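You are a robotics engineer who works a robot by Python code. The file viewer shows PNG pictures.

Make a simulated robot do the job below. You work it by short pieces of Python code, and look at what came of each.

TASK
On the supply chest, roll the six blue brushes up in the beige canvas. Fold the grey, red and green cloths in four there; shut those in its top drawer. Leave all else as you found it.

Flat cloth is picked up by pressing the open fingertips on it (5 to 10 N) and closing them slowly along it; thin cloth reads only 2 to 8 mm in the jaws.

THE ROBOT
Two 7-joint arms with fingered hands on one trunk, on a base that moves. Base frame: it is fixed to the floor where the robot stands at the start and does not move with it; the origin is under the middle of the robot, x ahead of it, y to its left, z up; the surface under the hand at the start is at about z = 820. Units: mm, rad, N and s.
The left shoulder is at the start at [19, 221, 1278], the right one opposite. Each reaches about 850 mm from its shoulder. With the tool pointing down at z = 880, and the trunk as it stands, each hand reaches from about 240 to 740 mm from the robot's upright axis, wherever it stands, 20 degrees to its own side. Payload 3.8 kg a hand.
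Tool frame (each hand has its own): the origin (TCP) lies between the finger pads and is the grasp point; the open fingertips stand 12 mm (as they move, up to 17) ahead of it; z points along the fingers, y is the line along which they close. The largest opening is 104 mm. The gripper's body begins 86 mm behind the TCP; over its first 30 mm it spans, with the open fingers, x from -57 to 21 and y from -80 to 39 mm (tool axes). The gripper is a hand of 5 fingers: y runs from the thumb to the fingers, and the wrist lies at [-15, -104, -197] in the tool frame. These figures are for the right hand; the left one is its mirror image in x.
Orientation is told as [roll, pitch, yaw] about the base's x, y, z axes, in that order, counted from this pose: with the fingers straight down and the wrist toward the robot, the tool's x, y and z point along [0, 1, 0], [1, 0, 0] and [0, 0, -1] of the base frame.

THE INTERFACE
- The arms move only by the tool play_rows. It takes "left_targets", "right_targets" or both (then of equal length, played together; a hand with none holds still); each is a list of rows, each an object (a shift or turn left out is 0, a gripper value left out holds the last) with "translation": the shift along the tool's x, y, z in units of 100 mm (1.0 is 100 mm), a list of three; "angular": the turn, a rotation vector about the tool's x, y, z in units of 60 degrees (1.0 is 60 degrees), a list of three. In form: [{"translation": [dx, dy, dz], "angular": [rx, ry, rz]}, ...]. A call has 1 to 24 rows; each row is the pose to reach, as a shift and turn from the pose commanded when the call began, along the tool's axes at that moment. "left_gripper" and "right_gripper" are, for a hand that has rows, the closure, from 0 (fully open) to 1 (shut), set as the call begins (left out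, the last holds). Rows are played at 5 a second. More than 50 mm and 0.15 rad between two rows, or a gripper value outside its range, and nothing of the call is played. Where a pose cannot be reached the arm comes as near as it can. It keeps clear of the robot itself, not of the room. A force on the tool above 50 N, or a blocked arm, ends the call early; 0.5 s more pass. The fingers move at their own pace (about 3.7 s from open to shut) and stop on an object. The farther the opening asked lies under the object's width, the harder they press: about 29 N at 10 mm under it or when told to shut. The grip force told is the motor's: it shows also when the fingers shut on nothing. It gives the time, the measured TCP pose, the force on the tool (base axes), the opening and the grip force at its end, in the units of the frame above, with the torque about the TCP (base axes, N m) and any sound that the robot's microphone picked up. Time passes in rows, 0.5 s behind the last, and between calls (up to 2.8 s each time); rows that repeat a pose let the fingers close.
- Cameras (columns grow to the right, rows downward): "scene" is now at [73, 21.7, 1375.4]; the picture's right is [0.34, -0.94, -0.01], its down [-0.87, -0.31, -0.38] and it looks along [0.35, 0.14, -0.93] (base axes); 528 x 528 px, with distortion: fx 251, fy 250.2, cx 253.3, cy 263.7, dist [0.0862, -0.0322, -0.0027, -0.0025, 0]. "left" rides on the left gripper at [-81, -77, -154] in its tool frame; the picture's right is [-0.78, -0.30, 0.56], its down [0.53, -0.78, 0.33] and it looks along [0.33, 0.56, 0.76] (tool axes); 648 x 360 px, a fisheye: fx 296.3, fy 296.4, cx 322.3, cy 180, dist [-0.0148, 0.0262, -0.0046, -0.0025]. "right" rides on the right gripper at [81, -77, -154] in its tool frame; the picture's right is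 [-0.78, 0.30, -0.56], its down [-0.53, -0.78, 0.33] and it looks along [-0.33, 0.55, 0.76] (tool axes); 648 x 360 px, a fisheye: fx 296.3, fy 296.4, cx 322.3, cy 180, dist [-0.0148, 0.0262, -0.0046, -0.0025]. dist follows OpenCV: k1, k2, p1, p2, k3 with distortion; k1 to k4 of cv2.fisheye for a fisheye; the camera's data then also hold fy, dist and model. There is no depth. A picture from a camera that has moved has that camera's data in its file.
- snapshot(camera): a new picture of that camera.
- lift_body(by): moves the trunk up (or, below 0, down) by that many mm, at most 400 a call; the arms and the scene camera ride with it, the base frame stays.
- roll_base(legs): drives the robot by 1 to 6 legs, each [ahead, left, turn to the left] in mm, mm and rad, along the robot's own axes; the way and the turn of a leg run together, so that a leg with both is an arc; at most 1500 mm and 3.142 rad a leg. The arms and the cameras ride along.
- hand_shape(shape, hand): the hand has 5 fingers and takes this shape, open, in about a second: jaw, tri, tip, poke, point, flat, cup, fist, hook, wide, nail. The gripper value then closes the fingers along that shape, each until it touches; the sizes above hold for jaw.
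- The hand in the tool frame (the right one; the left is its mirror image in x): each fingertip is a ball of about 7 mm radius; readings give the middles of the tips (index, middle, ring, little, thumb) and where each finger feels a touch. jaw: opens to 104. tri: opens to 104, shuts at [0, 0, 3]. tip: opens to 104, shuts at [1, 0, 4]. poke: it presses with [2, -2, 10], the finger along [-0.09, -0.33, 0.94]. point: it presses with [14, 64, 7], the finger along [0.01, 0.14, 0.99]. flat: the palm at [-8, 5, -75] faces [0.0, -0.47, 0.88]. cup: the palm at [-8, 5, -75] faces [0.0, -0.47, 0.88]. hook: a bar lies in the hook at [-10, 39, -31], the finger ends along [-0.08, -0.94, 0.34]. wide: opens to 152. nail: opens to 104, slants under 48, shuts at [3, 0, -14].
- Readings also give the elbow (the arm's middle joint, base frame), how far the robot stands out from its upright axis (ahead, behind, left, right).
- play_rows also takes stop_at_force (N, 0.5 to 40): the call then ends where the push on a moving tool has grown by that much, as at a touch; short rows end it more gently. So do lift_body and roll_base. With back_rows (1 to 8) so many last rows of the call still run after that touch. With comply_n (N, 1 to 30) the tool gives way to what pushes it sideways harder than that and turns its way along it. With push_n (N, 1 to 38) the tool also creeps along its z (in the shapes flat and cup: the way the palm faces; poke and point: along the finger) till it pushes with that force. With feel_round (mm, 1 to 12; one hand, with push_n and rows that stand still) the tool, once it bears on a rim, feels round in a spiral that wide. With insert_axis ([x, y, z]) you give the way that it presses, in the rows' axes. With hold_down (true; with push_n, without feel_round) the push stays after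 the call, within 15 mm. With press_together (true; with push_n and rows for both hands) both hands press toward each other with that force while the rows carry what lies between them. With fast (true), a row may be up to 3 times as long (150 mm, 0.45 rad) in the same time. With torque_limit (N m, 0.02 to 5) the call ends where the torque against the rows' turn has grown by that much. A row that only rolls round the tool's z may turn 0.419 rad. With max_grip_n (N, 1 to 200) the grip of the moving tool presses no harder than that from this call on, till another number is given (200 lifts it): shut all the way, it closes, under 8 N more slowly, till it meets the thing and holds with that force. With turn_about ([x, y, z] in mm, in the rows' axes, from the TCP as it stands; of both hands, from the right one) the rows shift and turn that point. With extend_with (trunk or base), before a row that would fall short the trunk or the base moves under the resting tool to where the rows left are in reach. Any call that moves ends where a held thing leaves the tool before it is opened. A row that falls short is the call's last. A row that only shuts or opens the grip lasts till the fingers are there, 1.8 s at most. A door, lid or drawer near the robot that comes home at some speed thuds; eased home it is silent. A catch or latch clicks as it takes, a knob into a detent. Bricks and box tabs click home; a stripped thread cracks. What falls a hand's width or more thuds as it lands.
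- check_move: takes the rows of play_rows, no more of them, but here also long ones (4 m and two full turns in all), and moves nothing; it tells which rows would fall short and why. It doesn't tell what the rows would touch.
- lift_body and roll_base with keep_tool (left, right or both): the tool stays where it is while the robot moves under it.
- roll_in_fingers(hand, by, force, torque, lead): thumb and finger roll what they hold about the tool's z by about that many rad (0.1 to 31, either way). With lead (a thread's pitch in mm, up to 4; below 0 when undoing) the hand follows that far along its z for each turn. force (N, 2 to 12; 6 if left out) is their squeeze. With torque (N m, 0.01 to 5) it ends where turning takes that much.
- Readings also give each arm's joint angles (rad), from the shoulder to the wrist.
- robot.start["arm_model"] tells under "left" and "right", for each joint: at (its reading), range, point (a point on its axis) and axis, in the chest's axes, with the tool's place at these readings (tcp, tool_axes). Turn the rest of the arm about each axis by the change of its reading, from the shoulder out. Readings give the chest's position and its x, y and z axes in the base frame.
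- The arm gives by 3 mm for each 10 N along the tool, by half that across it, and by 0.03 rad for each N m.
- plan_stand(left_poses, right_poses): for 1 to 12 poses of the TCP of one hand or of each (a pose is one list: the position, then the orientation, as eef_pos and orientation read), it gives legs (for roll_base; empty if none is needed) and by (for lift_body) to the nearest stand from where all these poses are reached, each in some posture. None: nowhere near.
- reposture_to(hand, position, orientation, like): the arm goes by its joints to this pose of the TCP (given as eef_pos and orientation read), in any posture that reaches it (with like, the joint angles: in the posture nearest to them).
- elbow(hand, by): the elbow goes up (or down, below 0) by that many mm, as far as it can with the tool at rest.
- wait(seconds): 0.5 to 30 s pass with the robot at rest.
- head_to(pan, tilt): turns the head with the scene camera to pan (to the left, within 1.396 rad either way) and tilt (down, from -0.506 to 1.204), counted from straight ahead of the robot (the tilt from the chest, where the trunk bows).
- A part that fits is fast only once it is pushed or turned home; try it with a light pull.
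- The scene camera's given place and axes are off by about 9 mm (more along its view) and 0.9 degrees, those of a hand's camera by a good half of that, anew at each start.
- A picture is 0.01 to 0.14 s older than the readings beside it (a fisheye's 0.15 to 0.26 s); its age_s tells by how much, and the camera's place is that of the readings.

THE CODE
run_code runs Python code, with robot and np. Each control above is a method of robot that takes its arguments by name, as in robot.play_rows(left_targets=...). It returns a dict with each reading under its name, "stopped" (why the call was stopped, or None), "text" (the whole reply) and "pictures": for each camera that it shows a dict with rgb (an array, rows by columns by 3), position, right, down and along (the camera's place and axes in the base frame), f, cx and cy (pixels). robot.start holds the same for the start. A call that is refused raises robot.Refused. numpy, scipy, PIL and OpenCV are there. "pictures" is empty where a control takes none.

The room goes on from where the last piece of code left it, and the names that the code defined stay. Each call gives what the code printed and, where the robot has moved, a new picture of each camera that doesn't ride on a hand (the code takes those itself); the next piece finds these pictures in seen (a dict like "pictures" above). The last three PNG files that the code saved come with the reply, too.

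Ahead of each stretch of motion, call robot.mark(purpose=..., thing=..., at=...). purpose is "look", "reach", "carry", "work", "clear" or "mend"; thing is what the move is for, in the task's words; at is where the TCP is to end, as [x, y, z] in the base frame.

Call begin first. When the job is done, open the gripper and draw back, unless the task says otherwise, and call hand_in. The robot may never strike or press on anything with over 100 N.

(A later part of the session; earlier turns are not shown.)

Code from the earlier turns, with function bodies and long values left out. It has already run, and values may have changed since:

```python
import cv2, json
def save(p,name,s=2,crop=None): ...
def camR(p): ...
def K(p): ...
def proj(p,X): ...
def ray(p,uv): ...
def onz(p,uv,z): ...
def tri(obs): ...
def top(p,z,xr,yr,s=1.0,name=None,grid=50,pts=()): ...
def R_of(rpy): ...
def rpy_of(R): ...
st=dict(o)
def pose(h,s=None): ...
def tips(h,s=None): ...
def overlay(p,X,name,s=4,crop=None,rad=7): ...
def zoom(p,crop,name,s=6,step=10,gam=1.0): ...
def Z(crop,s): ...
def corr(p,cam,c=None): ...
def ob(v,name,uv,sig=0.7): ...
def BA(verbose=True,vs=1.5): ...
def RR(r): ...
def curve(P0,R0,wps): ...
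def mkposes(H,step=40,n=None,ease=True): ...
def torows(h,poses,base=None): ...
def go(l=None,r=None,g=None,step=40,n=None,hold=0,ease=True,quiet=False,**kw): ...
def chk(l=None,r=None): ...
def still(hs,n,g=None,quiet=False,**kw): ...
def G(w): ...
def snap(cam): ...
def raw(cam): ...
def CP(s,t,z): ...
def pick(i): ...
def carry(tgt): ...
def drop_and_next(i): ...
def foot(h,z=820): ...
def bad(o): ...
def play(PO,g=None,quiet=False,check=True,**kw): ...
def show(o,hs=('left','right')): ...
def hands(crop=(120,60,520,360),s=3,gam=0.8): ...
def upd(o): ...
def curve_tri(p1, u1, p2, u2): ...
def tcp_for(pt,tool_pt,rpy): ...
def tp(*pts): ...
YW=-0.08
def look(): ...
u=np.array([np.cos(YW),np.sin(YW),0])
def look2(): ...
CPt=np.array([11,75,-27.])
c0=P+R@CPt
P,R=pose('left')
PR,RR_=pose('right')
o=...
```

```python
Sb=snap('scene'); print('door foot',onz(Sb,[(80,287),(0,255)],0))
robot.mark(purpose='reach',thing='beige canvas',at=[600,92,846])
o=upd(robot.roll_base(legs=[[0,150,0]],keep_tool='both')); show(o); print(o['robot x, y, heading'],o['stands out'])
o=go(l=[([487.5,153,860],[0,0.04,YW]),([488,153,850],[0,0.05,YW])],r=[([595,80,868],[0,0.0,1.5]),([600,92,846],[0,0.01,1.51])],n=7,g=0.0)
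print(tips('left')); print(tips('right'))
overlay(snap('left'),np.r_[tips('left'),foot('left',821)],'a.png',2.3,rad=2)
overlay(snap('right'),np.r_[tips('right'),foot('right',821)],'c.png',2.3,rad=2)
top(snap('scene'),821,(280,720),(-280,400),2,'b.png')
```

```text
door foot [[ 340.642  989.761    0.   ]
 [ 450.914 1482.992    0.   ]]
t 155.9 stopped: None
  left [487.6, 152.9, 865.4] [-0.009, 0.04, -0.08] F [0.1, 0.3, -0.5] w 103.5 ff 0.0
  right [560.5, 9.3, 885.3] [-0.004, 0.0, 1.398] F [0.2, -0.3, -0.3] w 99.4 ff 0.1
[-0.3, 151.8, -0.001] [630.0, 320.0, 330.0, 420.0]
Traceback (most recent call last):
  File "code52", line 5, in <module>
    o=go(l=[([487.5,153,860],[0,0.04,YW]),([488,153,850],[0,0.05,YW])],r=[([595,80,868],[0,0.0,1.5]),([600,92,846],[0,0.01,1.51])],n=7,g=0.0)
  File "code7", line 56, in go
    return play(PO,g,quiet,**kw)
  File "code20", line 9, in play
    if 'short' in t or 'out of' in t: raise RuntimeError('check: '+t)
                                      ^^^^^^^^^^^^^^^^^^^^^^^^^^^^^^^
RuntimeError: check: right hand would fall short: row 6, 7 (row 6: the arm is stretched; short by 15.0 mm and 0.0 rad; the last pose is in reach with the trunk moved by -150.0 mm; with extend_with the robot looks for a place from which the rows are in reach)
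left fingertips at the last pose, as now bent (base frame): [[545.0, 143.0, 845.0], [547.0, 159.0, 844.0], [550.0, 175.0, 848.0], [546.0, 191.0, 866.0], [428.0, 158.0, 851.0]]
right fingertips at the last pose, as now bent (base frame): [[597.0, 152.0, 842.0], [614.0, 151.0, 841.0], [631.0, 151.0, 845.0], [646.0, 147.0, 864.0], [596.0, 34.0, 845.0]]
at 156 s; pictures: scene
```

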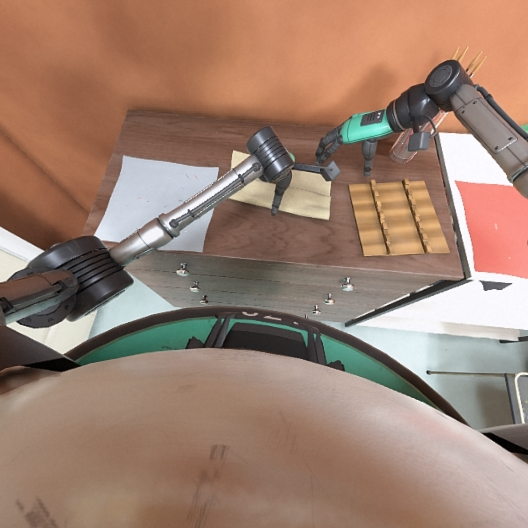

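```python
for yw in (1.35,1.25,1.15):
    q=[0,0.01,yw]; T=tcp_for([603,152,843],[6,59,3],q); print(yw,T, 'cam',T+R_of(q)@[81,-77,-154],'wrist',T+R_of(q)@[-15,-104,-197])
    chk(r=[(T,q),(T-[0,0,16],q)])
print(st['right_joint angles'],st['right_elbow'],st['chest position'])
print('left cam',np.array([488,153,836])+R_of([0,0.05,YW])@[-81,-77,-154])
```

```text
1.35 [595.94  93.15 846.59] cam [ 500.381   37.266 1001.352] wrist [ 588.232   -9.683 1044.62 ]
every row is in reach
right fingertips at the last pose, as now bent (base frame): [[603.0, 153.0, 827.0], [619.0, 149.0, 826.0], [636.0, 146.0, 830.0], [650.0, 140.0, 849.0], [583.0, 36.0, 829.0]]
1.25 [590.1    94.149 846.59 ] cam [ 489.44    48.084 1001.352] wrist [ 572.164   -7.401 1044.62 ]
every row is in reach
right fingertips at the last pose, as now bent (base frame): [[603.0, 153.0, 827.0], [619.0, 147.0, 826.0], [635.0, 143.0, 830.0], [649.0, 135.0, 849.0], [571.0, 39.0, 829.0]]
1.15 [584.389  95.726 846.59 ] cam [ 479.633   59.94  1001.352] wrist [ 556.405   -3.526 1044.62 ]
every row is in reach
right fingertips at the last pose, as now bent (base frame): [[603.0, 152.0, 827.0], [618.0, 146.0, 826.0], [634.0, 140.0, 830.0], [647.0, 131.0, 849.0], [560.0, 42.0, 829.0]]
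[0.962, 0.496, -0.97, 1.002, 1.564, -1.173, -1.187] [244.0, -189.1, 1131.9] [-20.6, 149.2, 1279.9]
left cam [412.541  77.79  993.656]
at 156 s; pictures: scene
```

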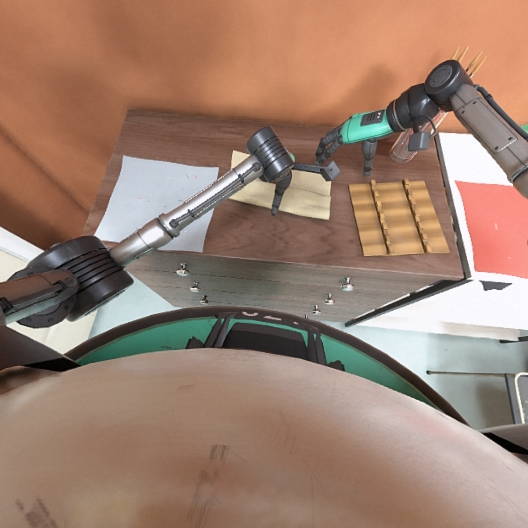

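```python
q=[0,0.01,1.33]; T=tcp_for([602,154,843],[6,59,3],q)
robot.mark(purpose='reach',thing='beige canvas',at=T.tolist())
o=go(l=[([487.5,153,860],[0,0.04,YW]),([488,153,850],[0,0.05,YW])],r=[(T+[-4,-12,20],q),(T,q)],n=7,g=0.0)
print(tips('left')); print(tips('right'))
overlay(snap('left'),np.r_[tips('left'),foot('left',821)],'a.png',2.3,rad=2)
overlay(snap('right'),np.r_[tips('right'),foot('right',821)],'c.png',2.3,rad=2)
top(snap('scene'),821,(280,720),(-280,400),2,'b.png')
```

```text
t 157.6 stopped: None
  left [488.0, 153.5, 850.3] [-0.002, 0.051, -0.079] F [0.0, -0.1, -0.2] w 103.5 ff 0.0
  right [593.6, 95.7, 846.2] [0.005, 0.007, 1.33] F [0.1, -0.2, -0.2] w 99.4 ff 0.0
[[545.699 143.511 845.032]
 [547.604 159.708 843.465]
 [549.879 175.886 847.187]
 [547.179 190.982 865.279]
 [428.068 158.241 851.466]]
[[600.544 153.802 843.329]
 [618.817 150.236 842.53 ]
 [635.464 147.097 845.639]
 [648.932 140.736 864.887]
 [579.856  38.929 844.908]]
at 158 s; pictures: scene, a.png, c.png, b.png
```

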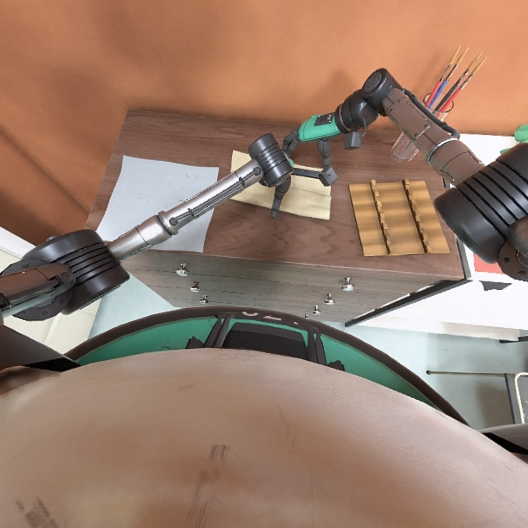

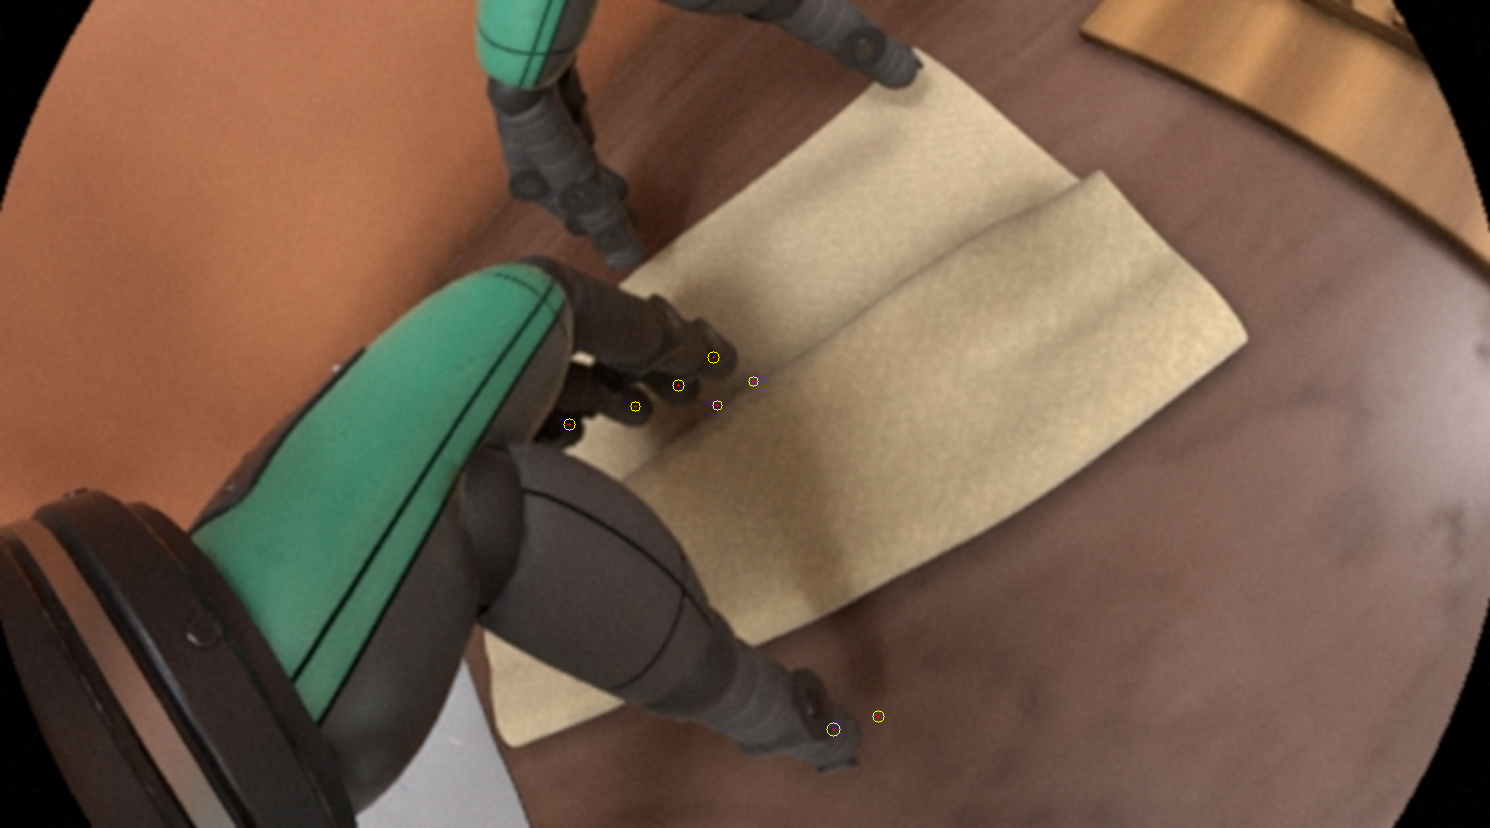

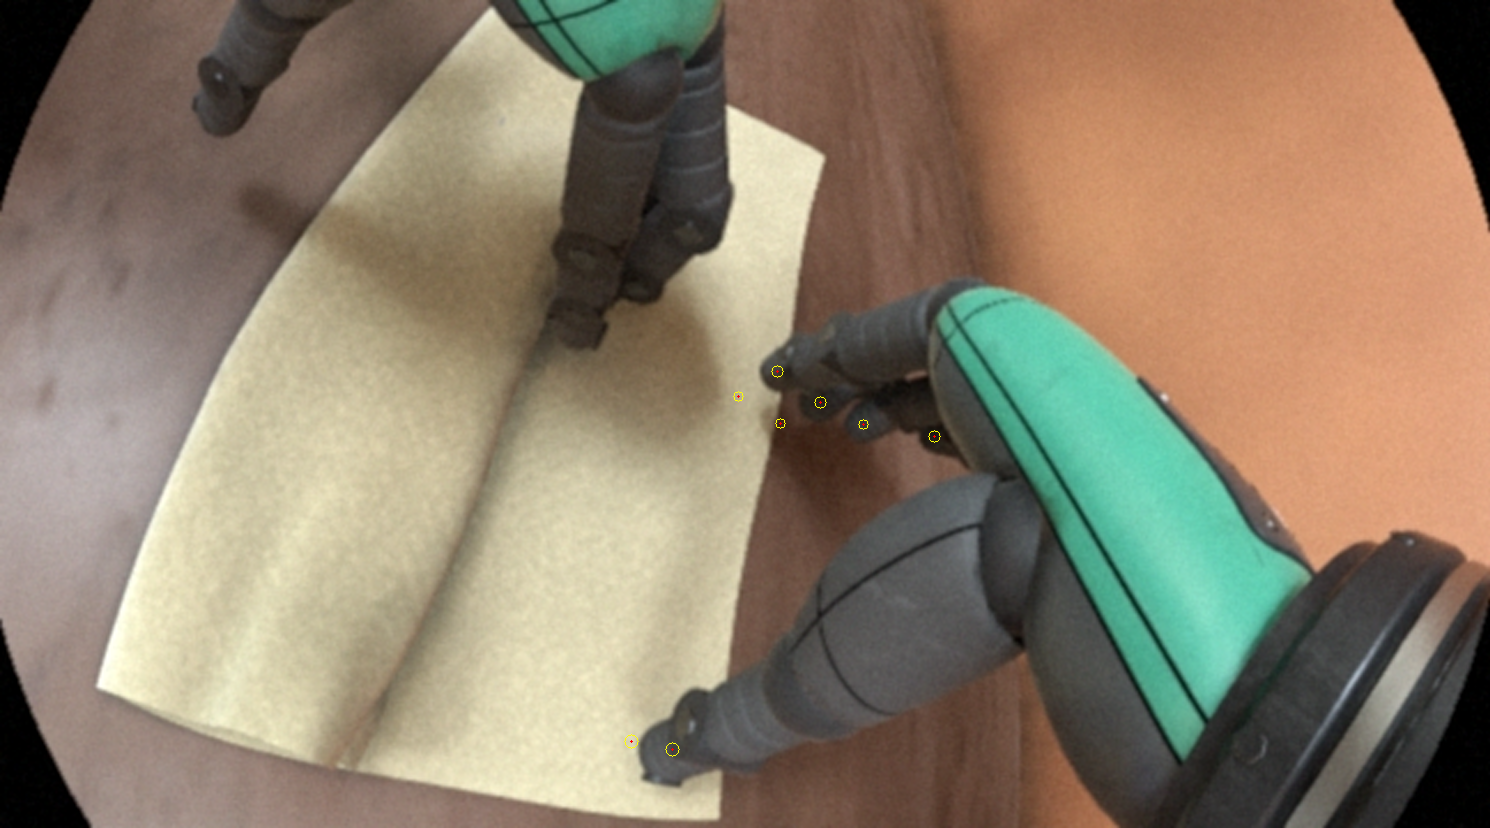

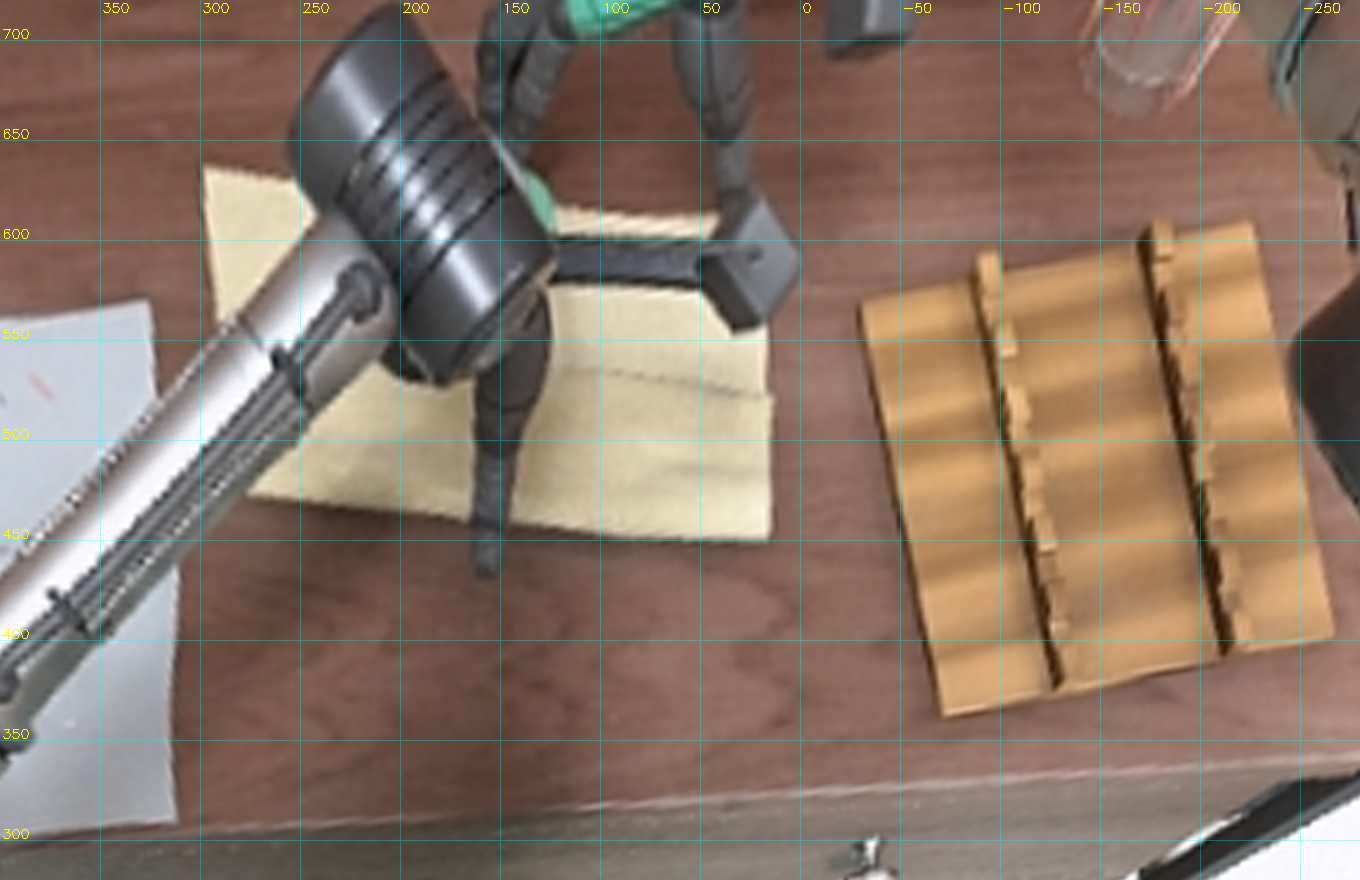

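```python
PR,_=pose('right')
robot.mark(purpose='work',thing='beige canvas',at=[589,96,831])
o=go(l=[([493,153,843],None),([493,153,837],None)],r=[([590,96,839],[0,0.015,1.33]),([589,96,833.5],None)],n=3,ease=False,quiet=True)
o=still(['right'],5,push_n=8,hold_down=True); print(o['right_torque'])
P,R=pose('left'); print(P,st['left_force'])
robot.mark(purpose='work',thing='beige canvas',at=(P-36*u).tolist())
o=go(l=[(P-36*u,None)],n=9,ease=False,stop_at_force=5); show(o,('right',))
def look3():
    zoom(raw('left'),(200,0,648,360),'a.png',3,20,1.4)
    zoom(raw('right'),(0,0,400,360),'c.png',3,20,1.6)
    top(snap('scene'),830,(360,680),(-30,340),3.4,'b.png',grid=25)
look3()
```

```text
t 160.2 stopped: None
  right [590.1, 96.7, 829.3] [-0.011, 0.002, 1.332] F [-0.8, -1.9, 7.3] w 98.8 ff 0.1
  * right_mean force [-0.42, -1.29, 5.06]
  * right_still pressing with 8
[0.48, -0.16, 0.03]
[492.  152.4 837.4] [0.0, 0.3, 0.0]
t 162.7 stopped: None
  left [456.7, 155.7, 837.1] [0.0, 0.049, -0.08] F [0.7, 0.2, -0.1] w 103.7 ff 0.1
  * right_still pressing with 8
t 162.7 stopped: None
  right [590.3, 96.7, 829.5] [-0.011, 0.0, 1.332] F [-0.9, -2.0, 7.9] w 104.0 ff 0.0
  * right_still pressing with 8
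at 163 s; pictures: scene, a.png, c.png, b.png
```

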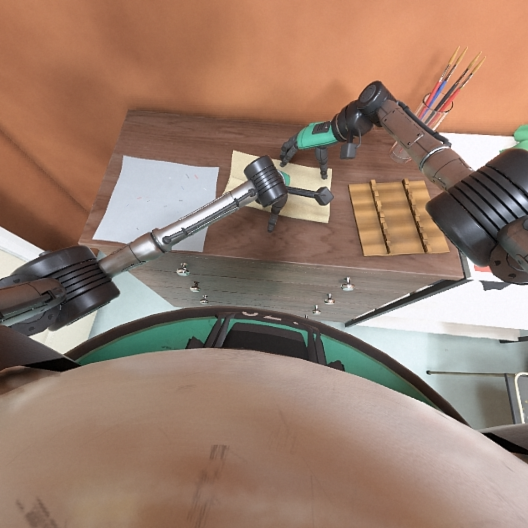

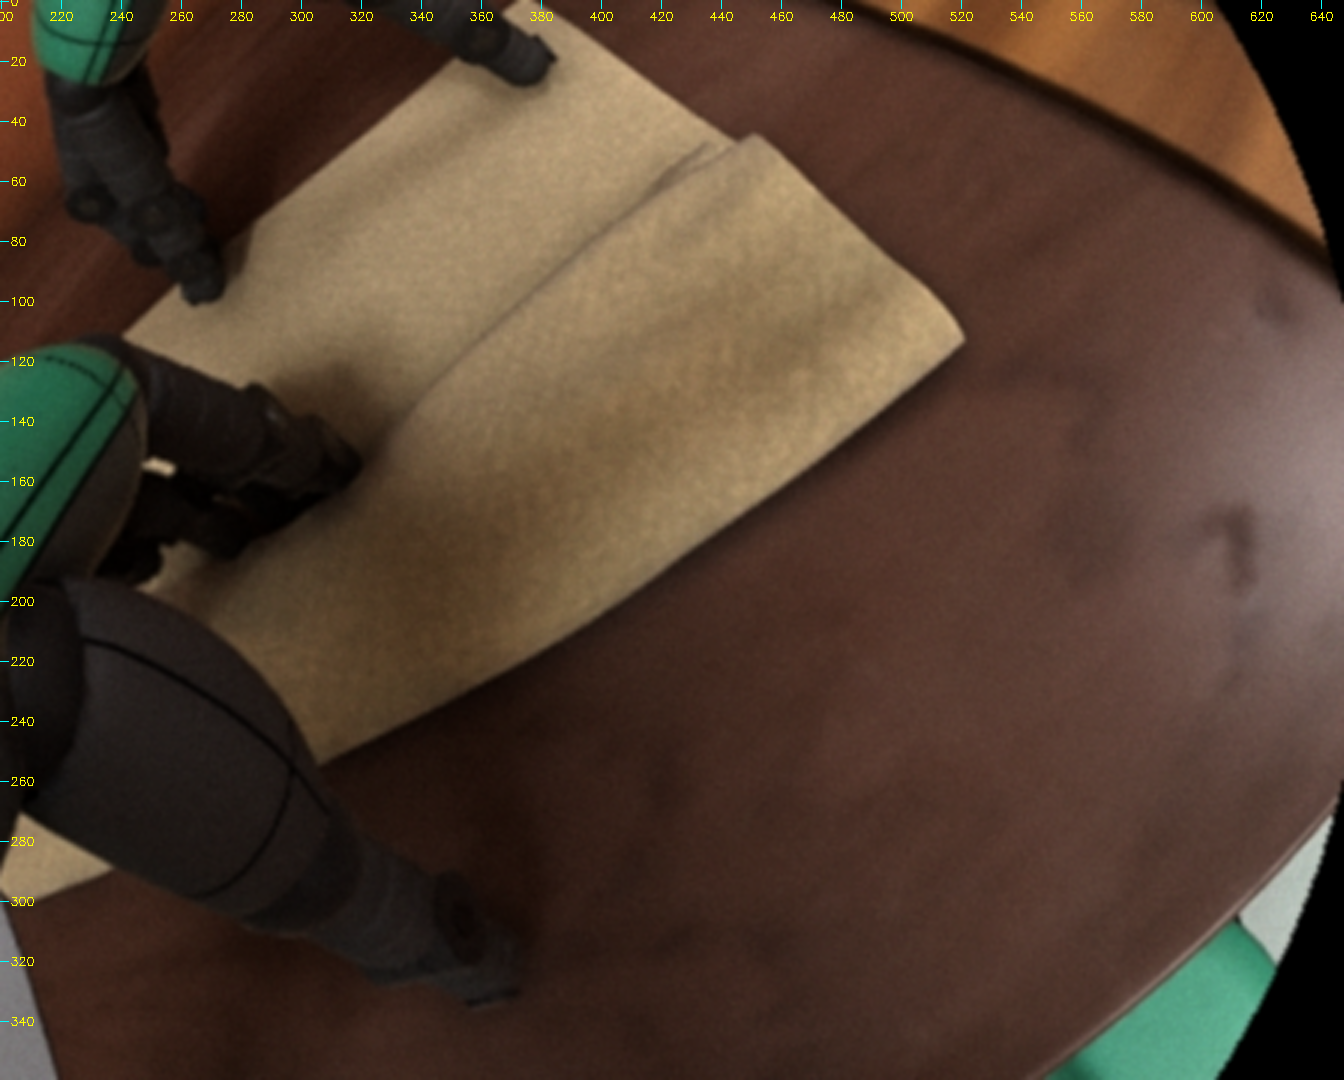

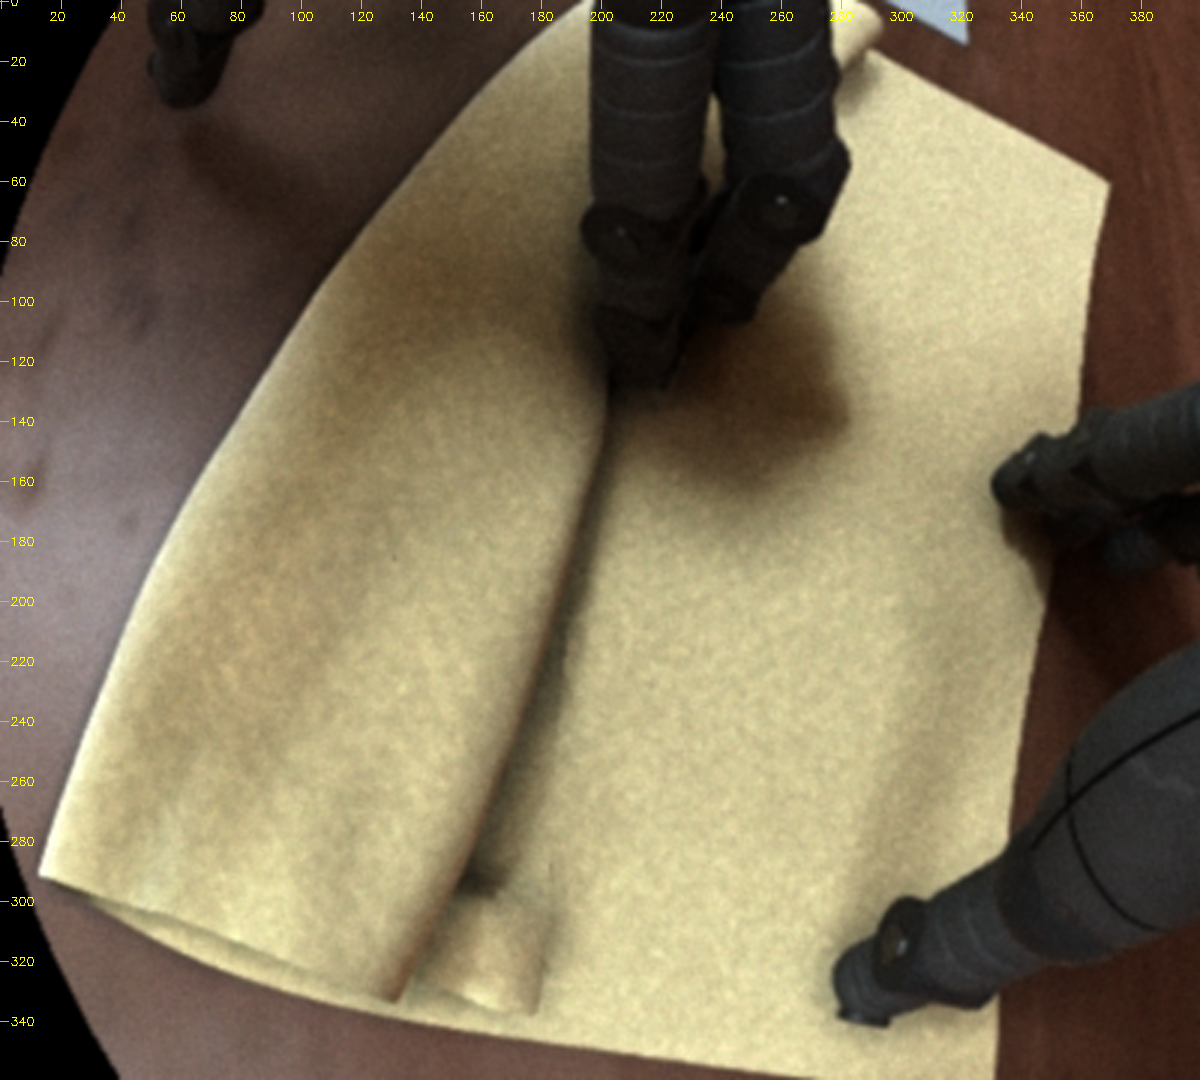

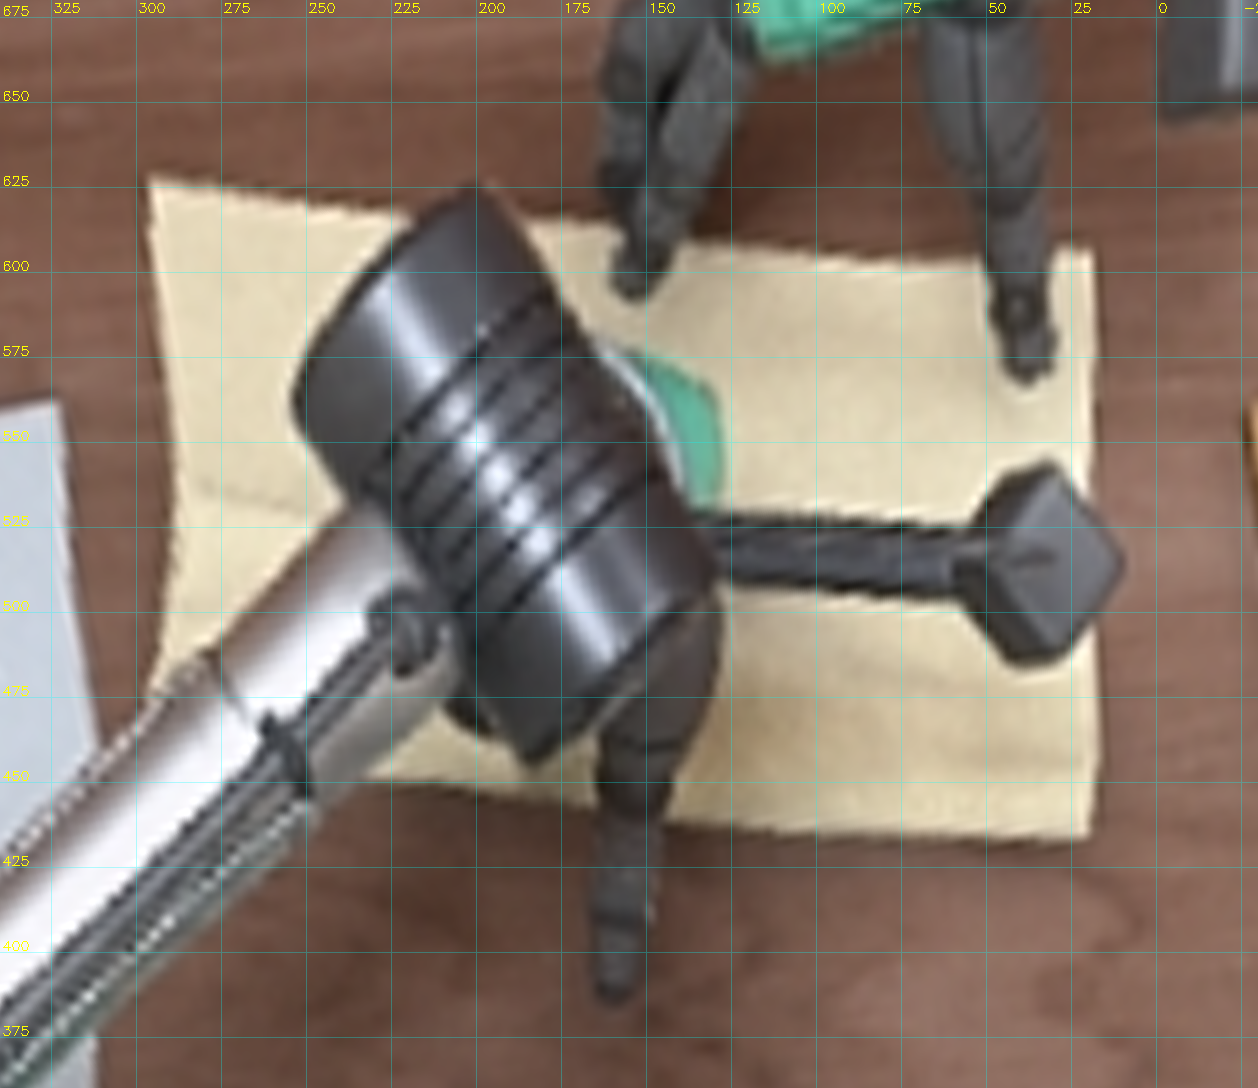

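```python
def avg(cam,n=8):
    ps=[raw(cam) for _ in range(n)]; p=dict(ps[0]); p['rgb']=np.mean([q_['rgb'].astype(np.float32) for q_ in ps],0); return corr(p,cam)
def enh(im,sig=25,k=4):
    g=im.astype(np.float32).mean(2)+5; b=cv2.GaussianBlur(g,(0,0),sig); return np.clip(128+128*k*(g/b-1),0,255).astype(np.uint8)
def topenh(p,z,xr,yr,s,name,k=4,grid=25):
    q_=dict(p); e=enh(p['rgb'],10,k); q_['rgb']=np.dstack([e]*3); return top(q_,z,xr,yr,s,name,grid)
Ra=avg('right');La=avg('left')
print(np.abs(raw('right')['rgb'].astype(float)-raw('right')['rgb']).mean())
_=topenh(Ra,822,(420,640),(0,310),4,'a.png'); _=topenh(La,822,(420,640),(0,310),4,'b.png')
```

```text
13.83155578417924
at 163 s; pictures: a.png, b.png
```

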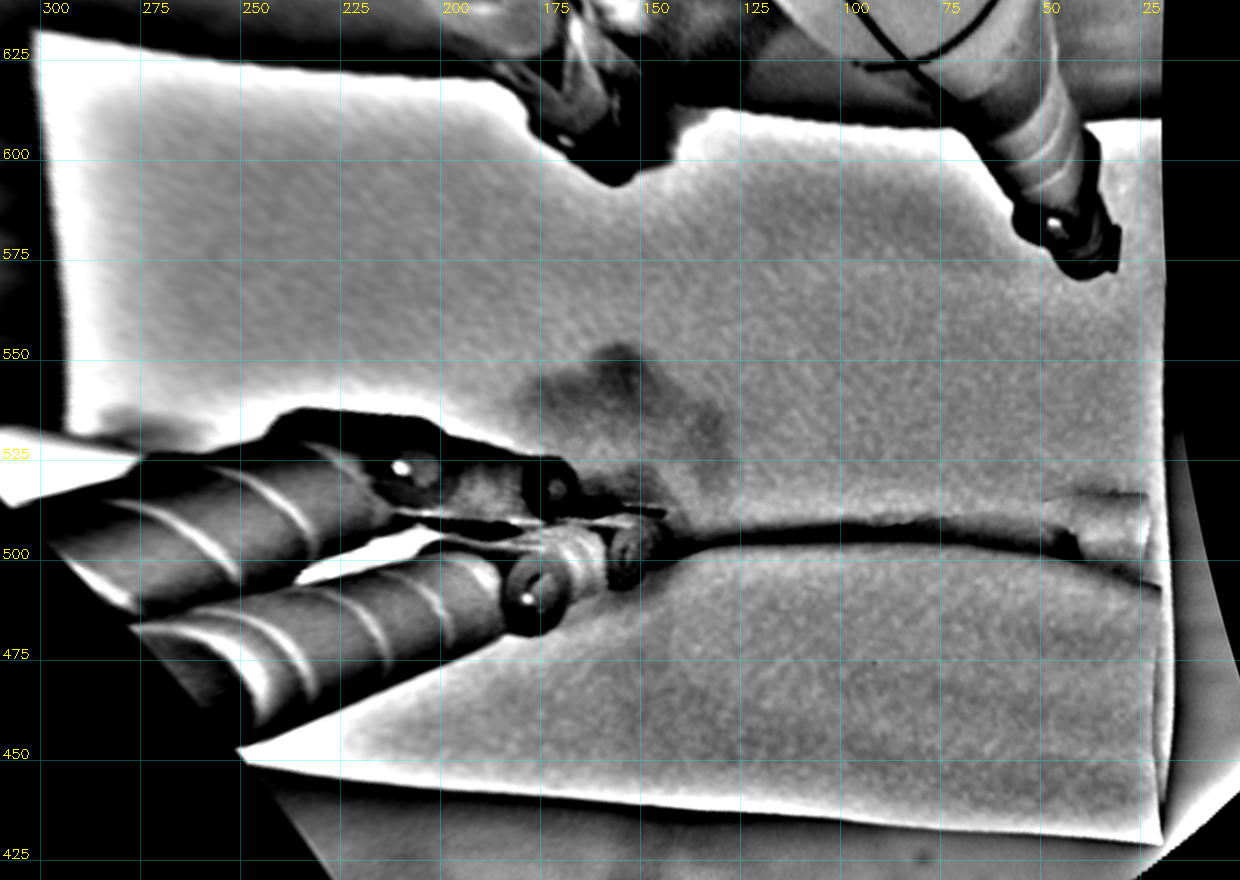

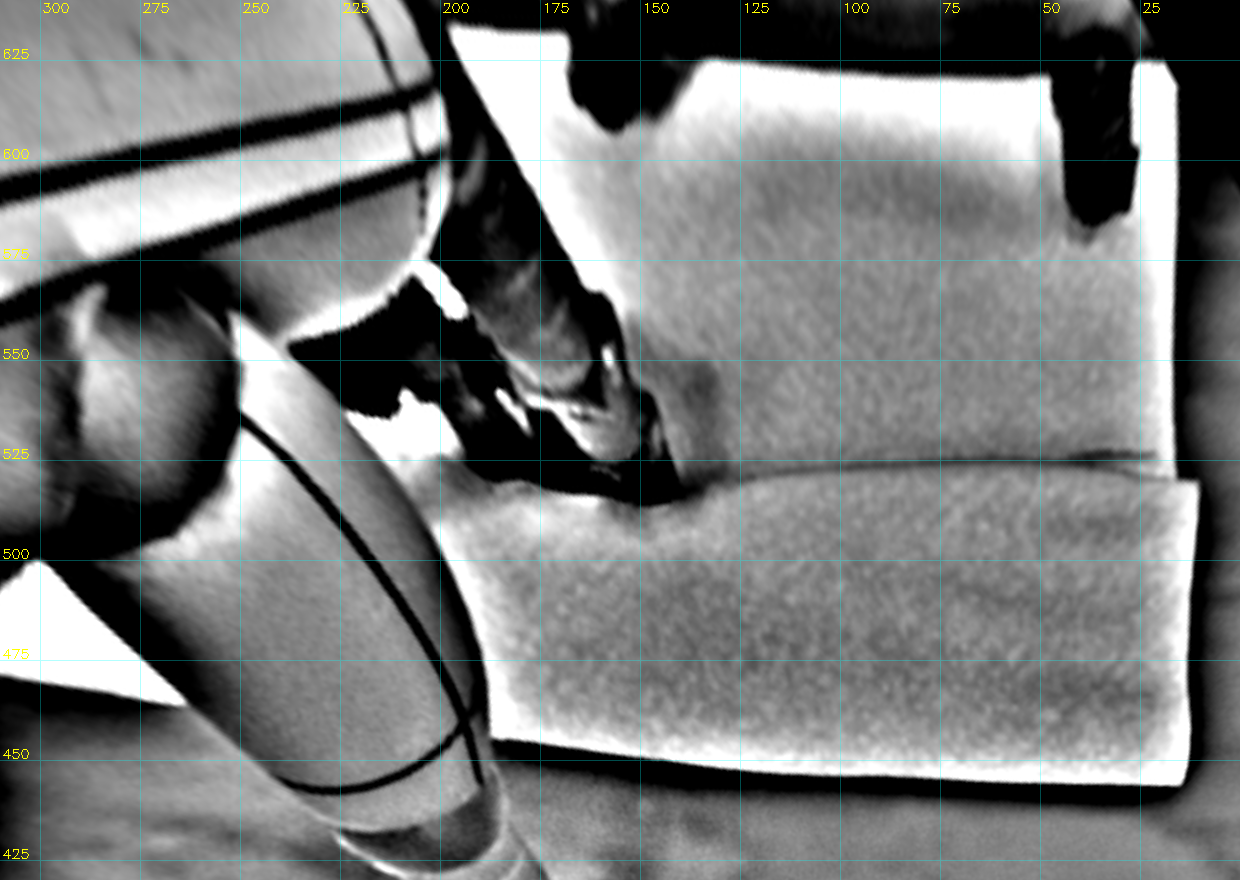

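```python
P,R=pose('left')
robot.mark(purpose='work',thing='beige canvas',at=(P-22*u).tolist())
o=go(l=[(P-5*u+[0,0,-3],None)],n=2,ease=False,quiet=True)
o=still(['left'],3,push_n=2.5); print(tips('left')[:,2],o['left_torque'])
P,R=pose('left')
o=go(l=[(P-16*u,None)],n=6,ease=False,push_n=2.5); show(o,('right',)); print(tips('left')[:,2])
Ra=avg('right',4); _=topenh(Ra,822,(400,640),(0,310),4,'a.png')
zoom(raw('right'),(0,0,400,360),'c.png',3,20,1.6); zoom(raw('left'),(200,0,648,360),'b.png',3,20,1.4)
```

```text
t 164.4 stopped: None
  left [452.2, 155.5, 835.9] [0.0, 0.042, -0.08] F [2.4, -0.1, 2.2] w 103.7 ff 0.2
  * left_mean force [2.14, 0.16, 2.61]
  * right_still pressing with 8
[831.146 829.359 833.381 851.466 836.525] [0.0, -0.2, -0.01]
t 166.1 stopped: None
  left [435.9, 157.4, 836.0] [0.0, 0.044, -0.081] F [2.2, 0.3, 2.4] w 103.9 ff 0.1
  * right_still pressing with 8
t 166.1 stopped: None
  right [590.3, 96.7, 829.7] [-0.01, -0.002, 1.334] F [-1.8, -1.3, 8.4] w 104.0 ff 0.0
  * right_still pressing with 8
[830.912 829.908 833.361 851.455 836.745]
at 166 s; pictures: scene, a.png, c.png, b.png
```

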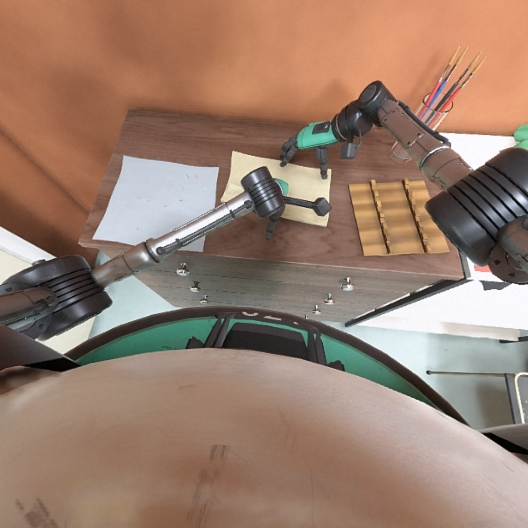

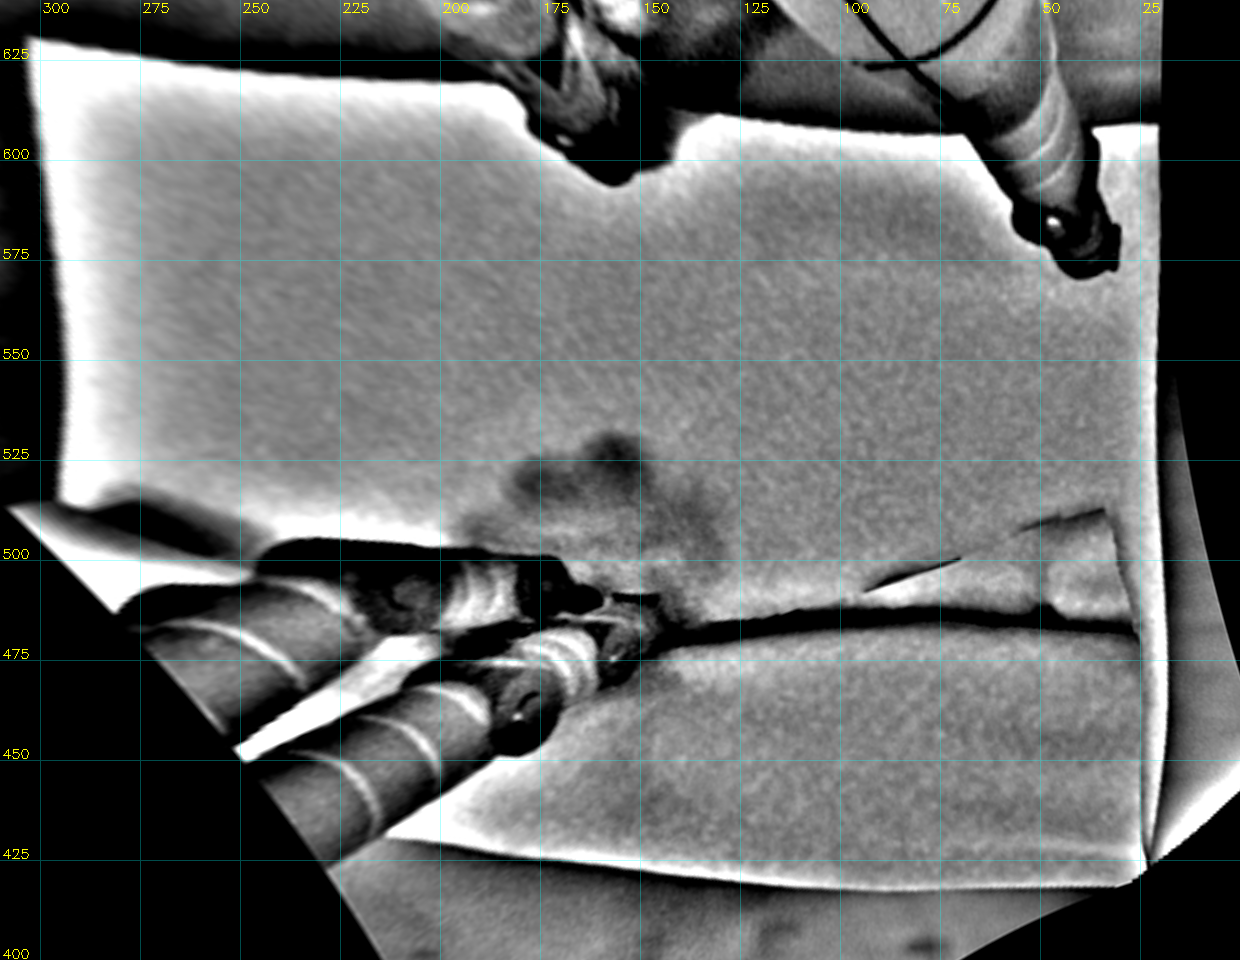

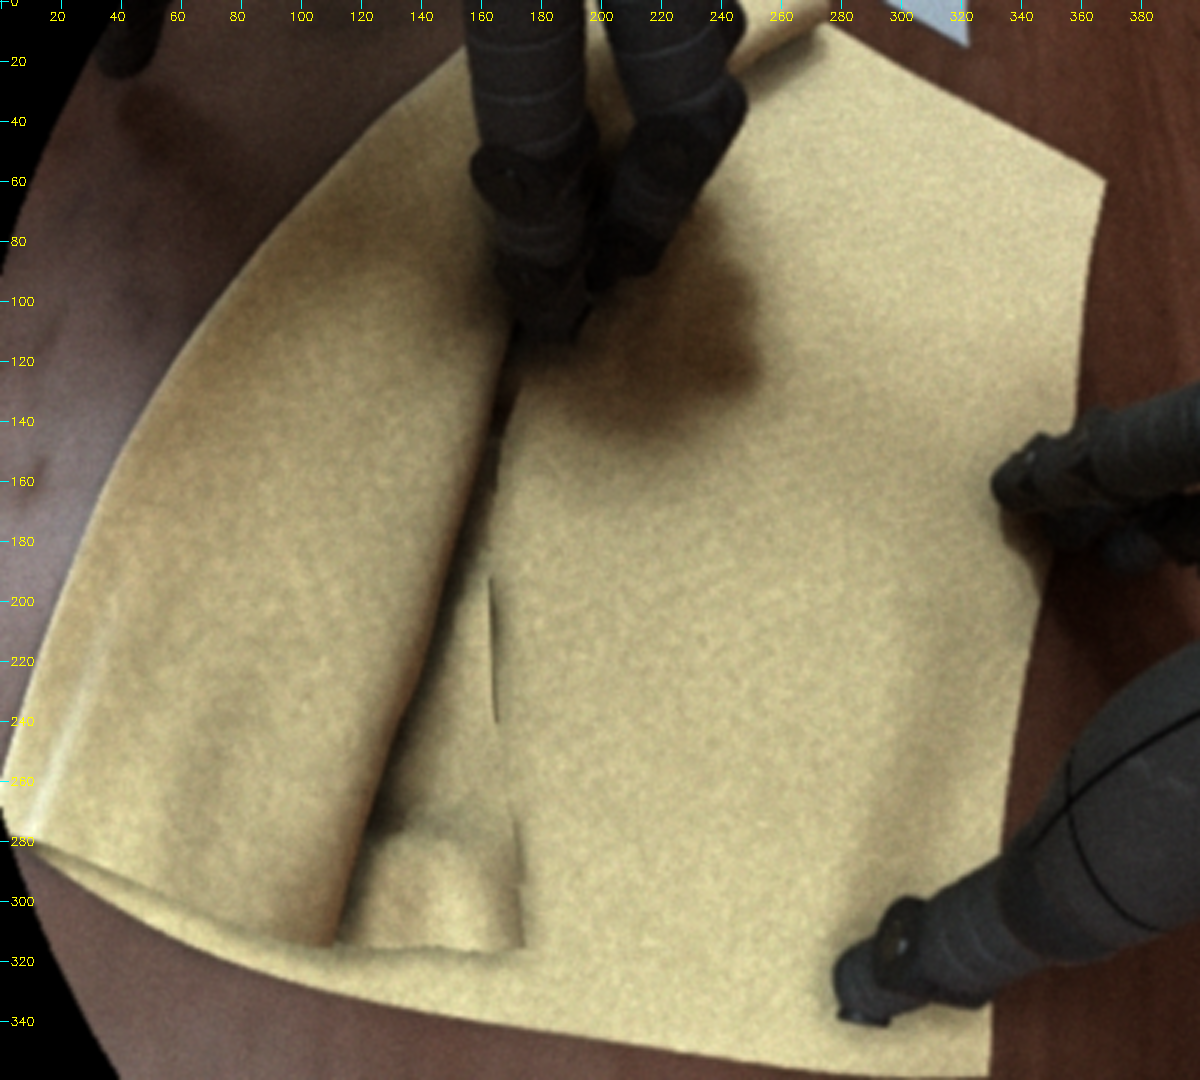

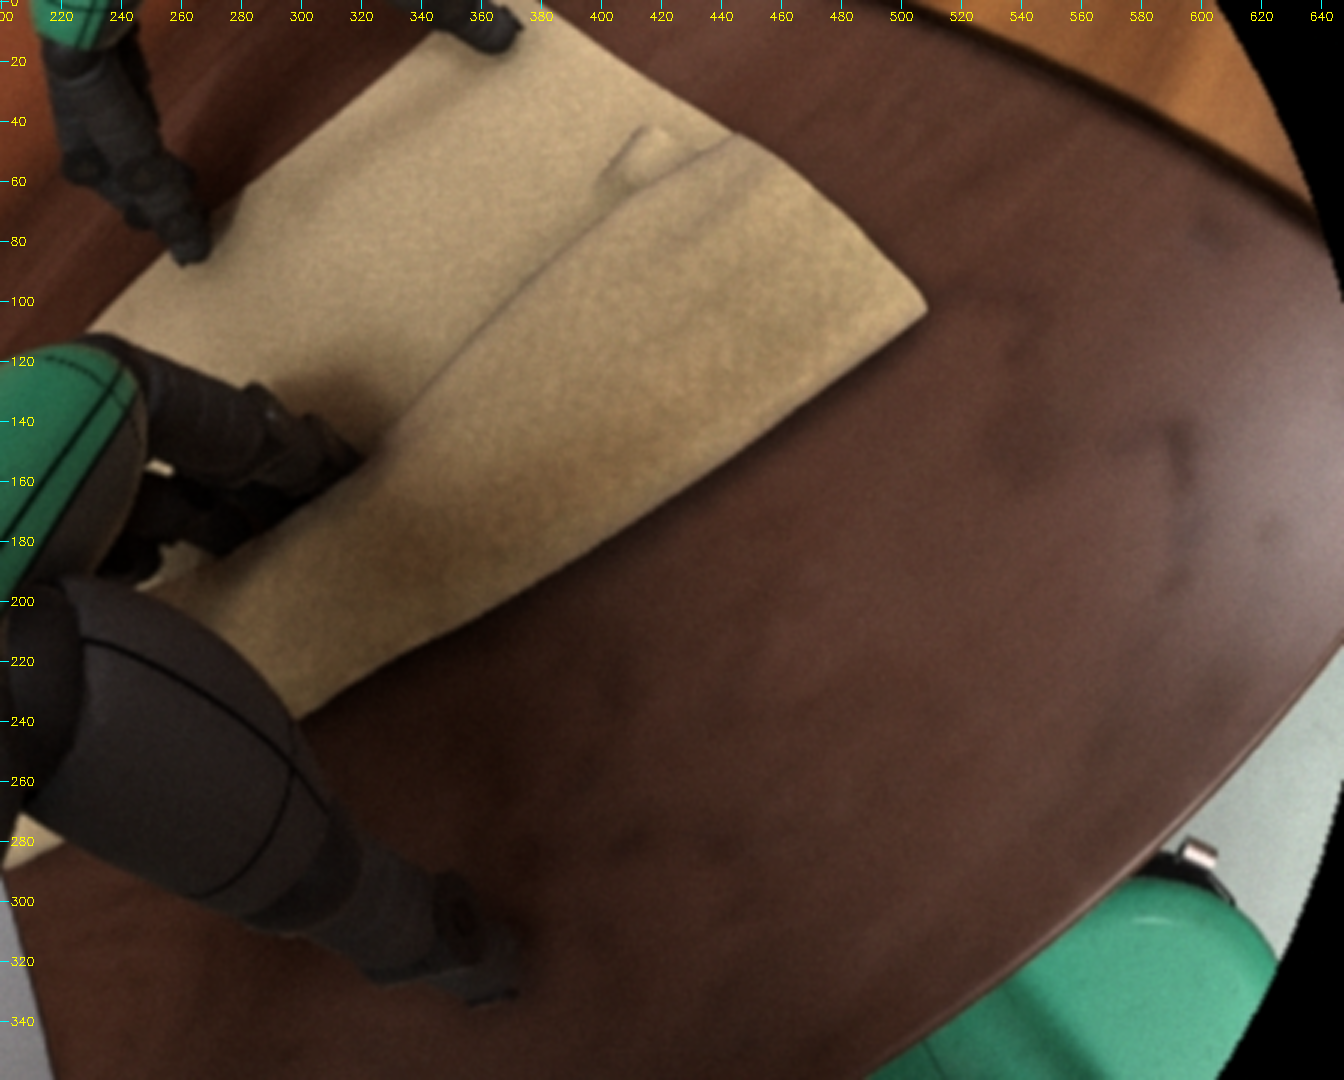

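```python
P,R=pose('left')
robot.mark(purpose='work',thing='beige canvas',at=(P-16*u).tolist())
o=go(l=[(P-16*u,None)],n=6,ease=False,push_n=2.5); show(o,('right',)); print(tips('left')[:,2])
Ra=avg('right',4); _=topenh(Ra,822,(380,640),(0,310),4,'a.png')
zoom(raw('right'),(0,0,400,360),'c.png',3,20,1.6); zoom(raw('left'),(200,0,648,360),'b.png',3,20,1.4)
```

```text
t 167.9 stopped: None
  left [420.6, 158.4, 836.3] [-0.002, 0.042, -0.08] F [4.1, -0.3, 3.0] w 101.8 ff 0.1
  * left_touch [[-7.3, 52.2, -3.3], None, None, None, None]
  * right_still pressing with 8
  * right_touch [None, [-7.4, 61.8, 11.9], None, None, None]
t 167.9 stopped: None
  right [590.3, 97.0, 829.8] [-0.01, -0.002, 1.334] F [-2.0, -1.0, 8.5] w 104.0 ff 0.0
  * left_touch [[-7.3, 52.2, -3.3], None, None, None, None]
  * right_still pressing with 8
  * right_touch [None, [-7.4, 61.8, 11.9], None, None, None]
[831.886 829.342 833.726 851.783 837.483]
at 169 s; pictures: scene, a.png, c.png, b.png
```

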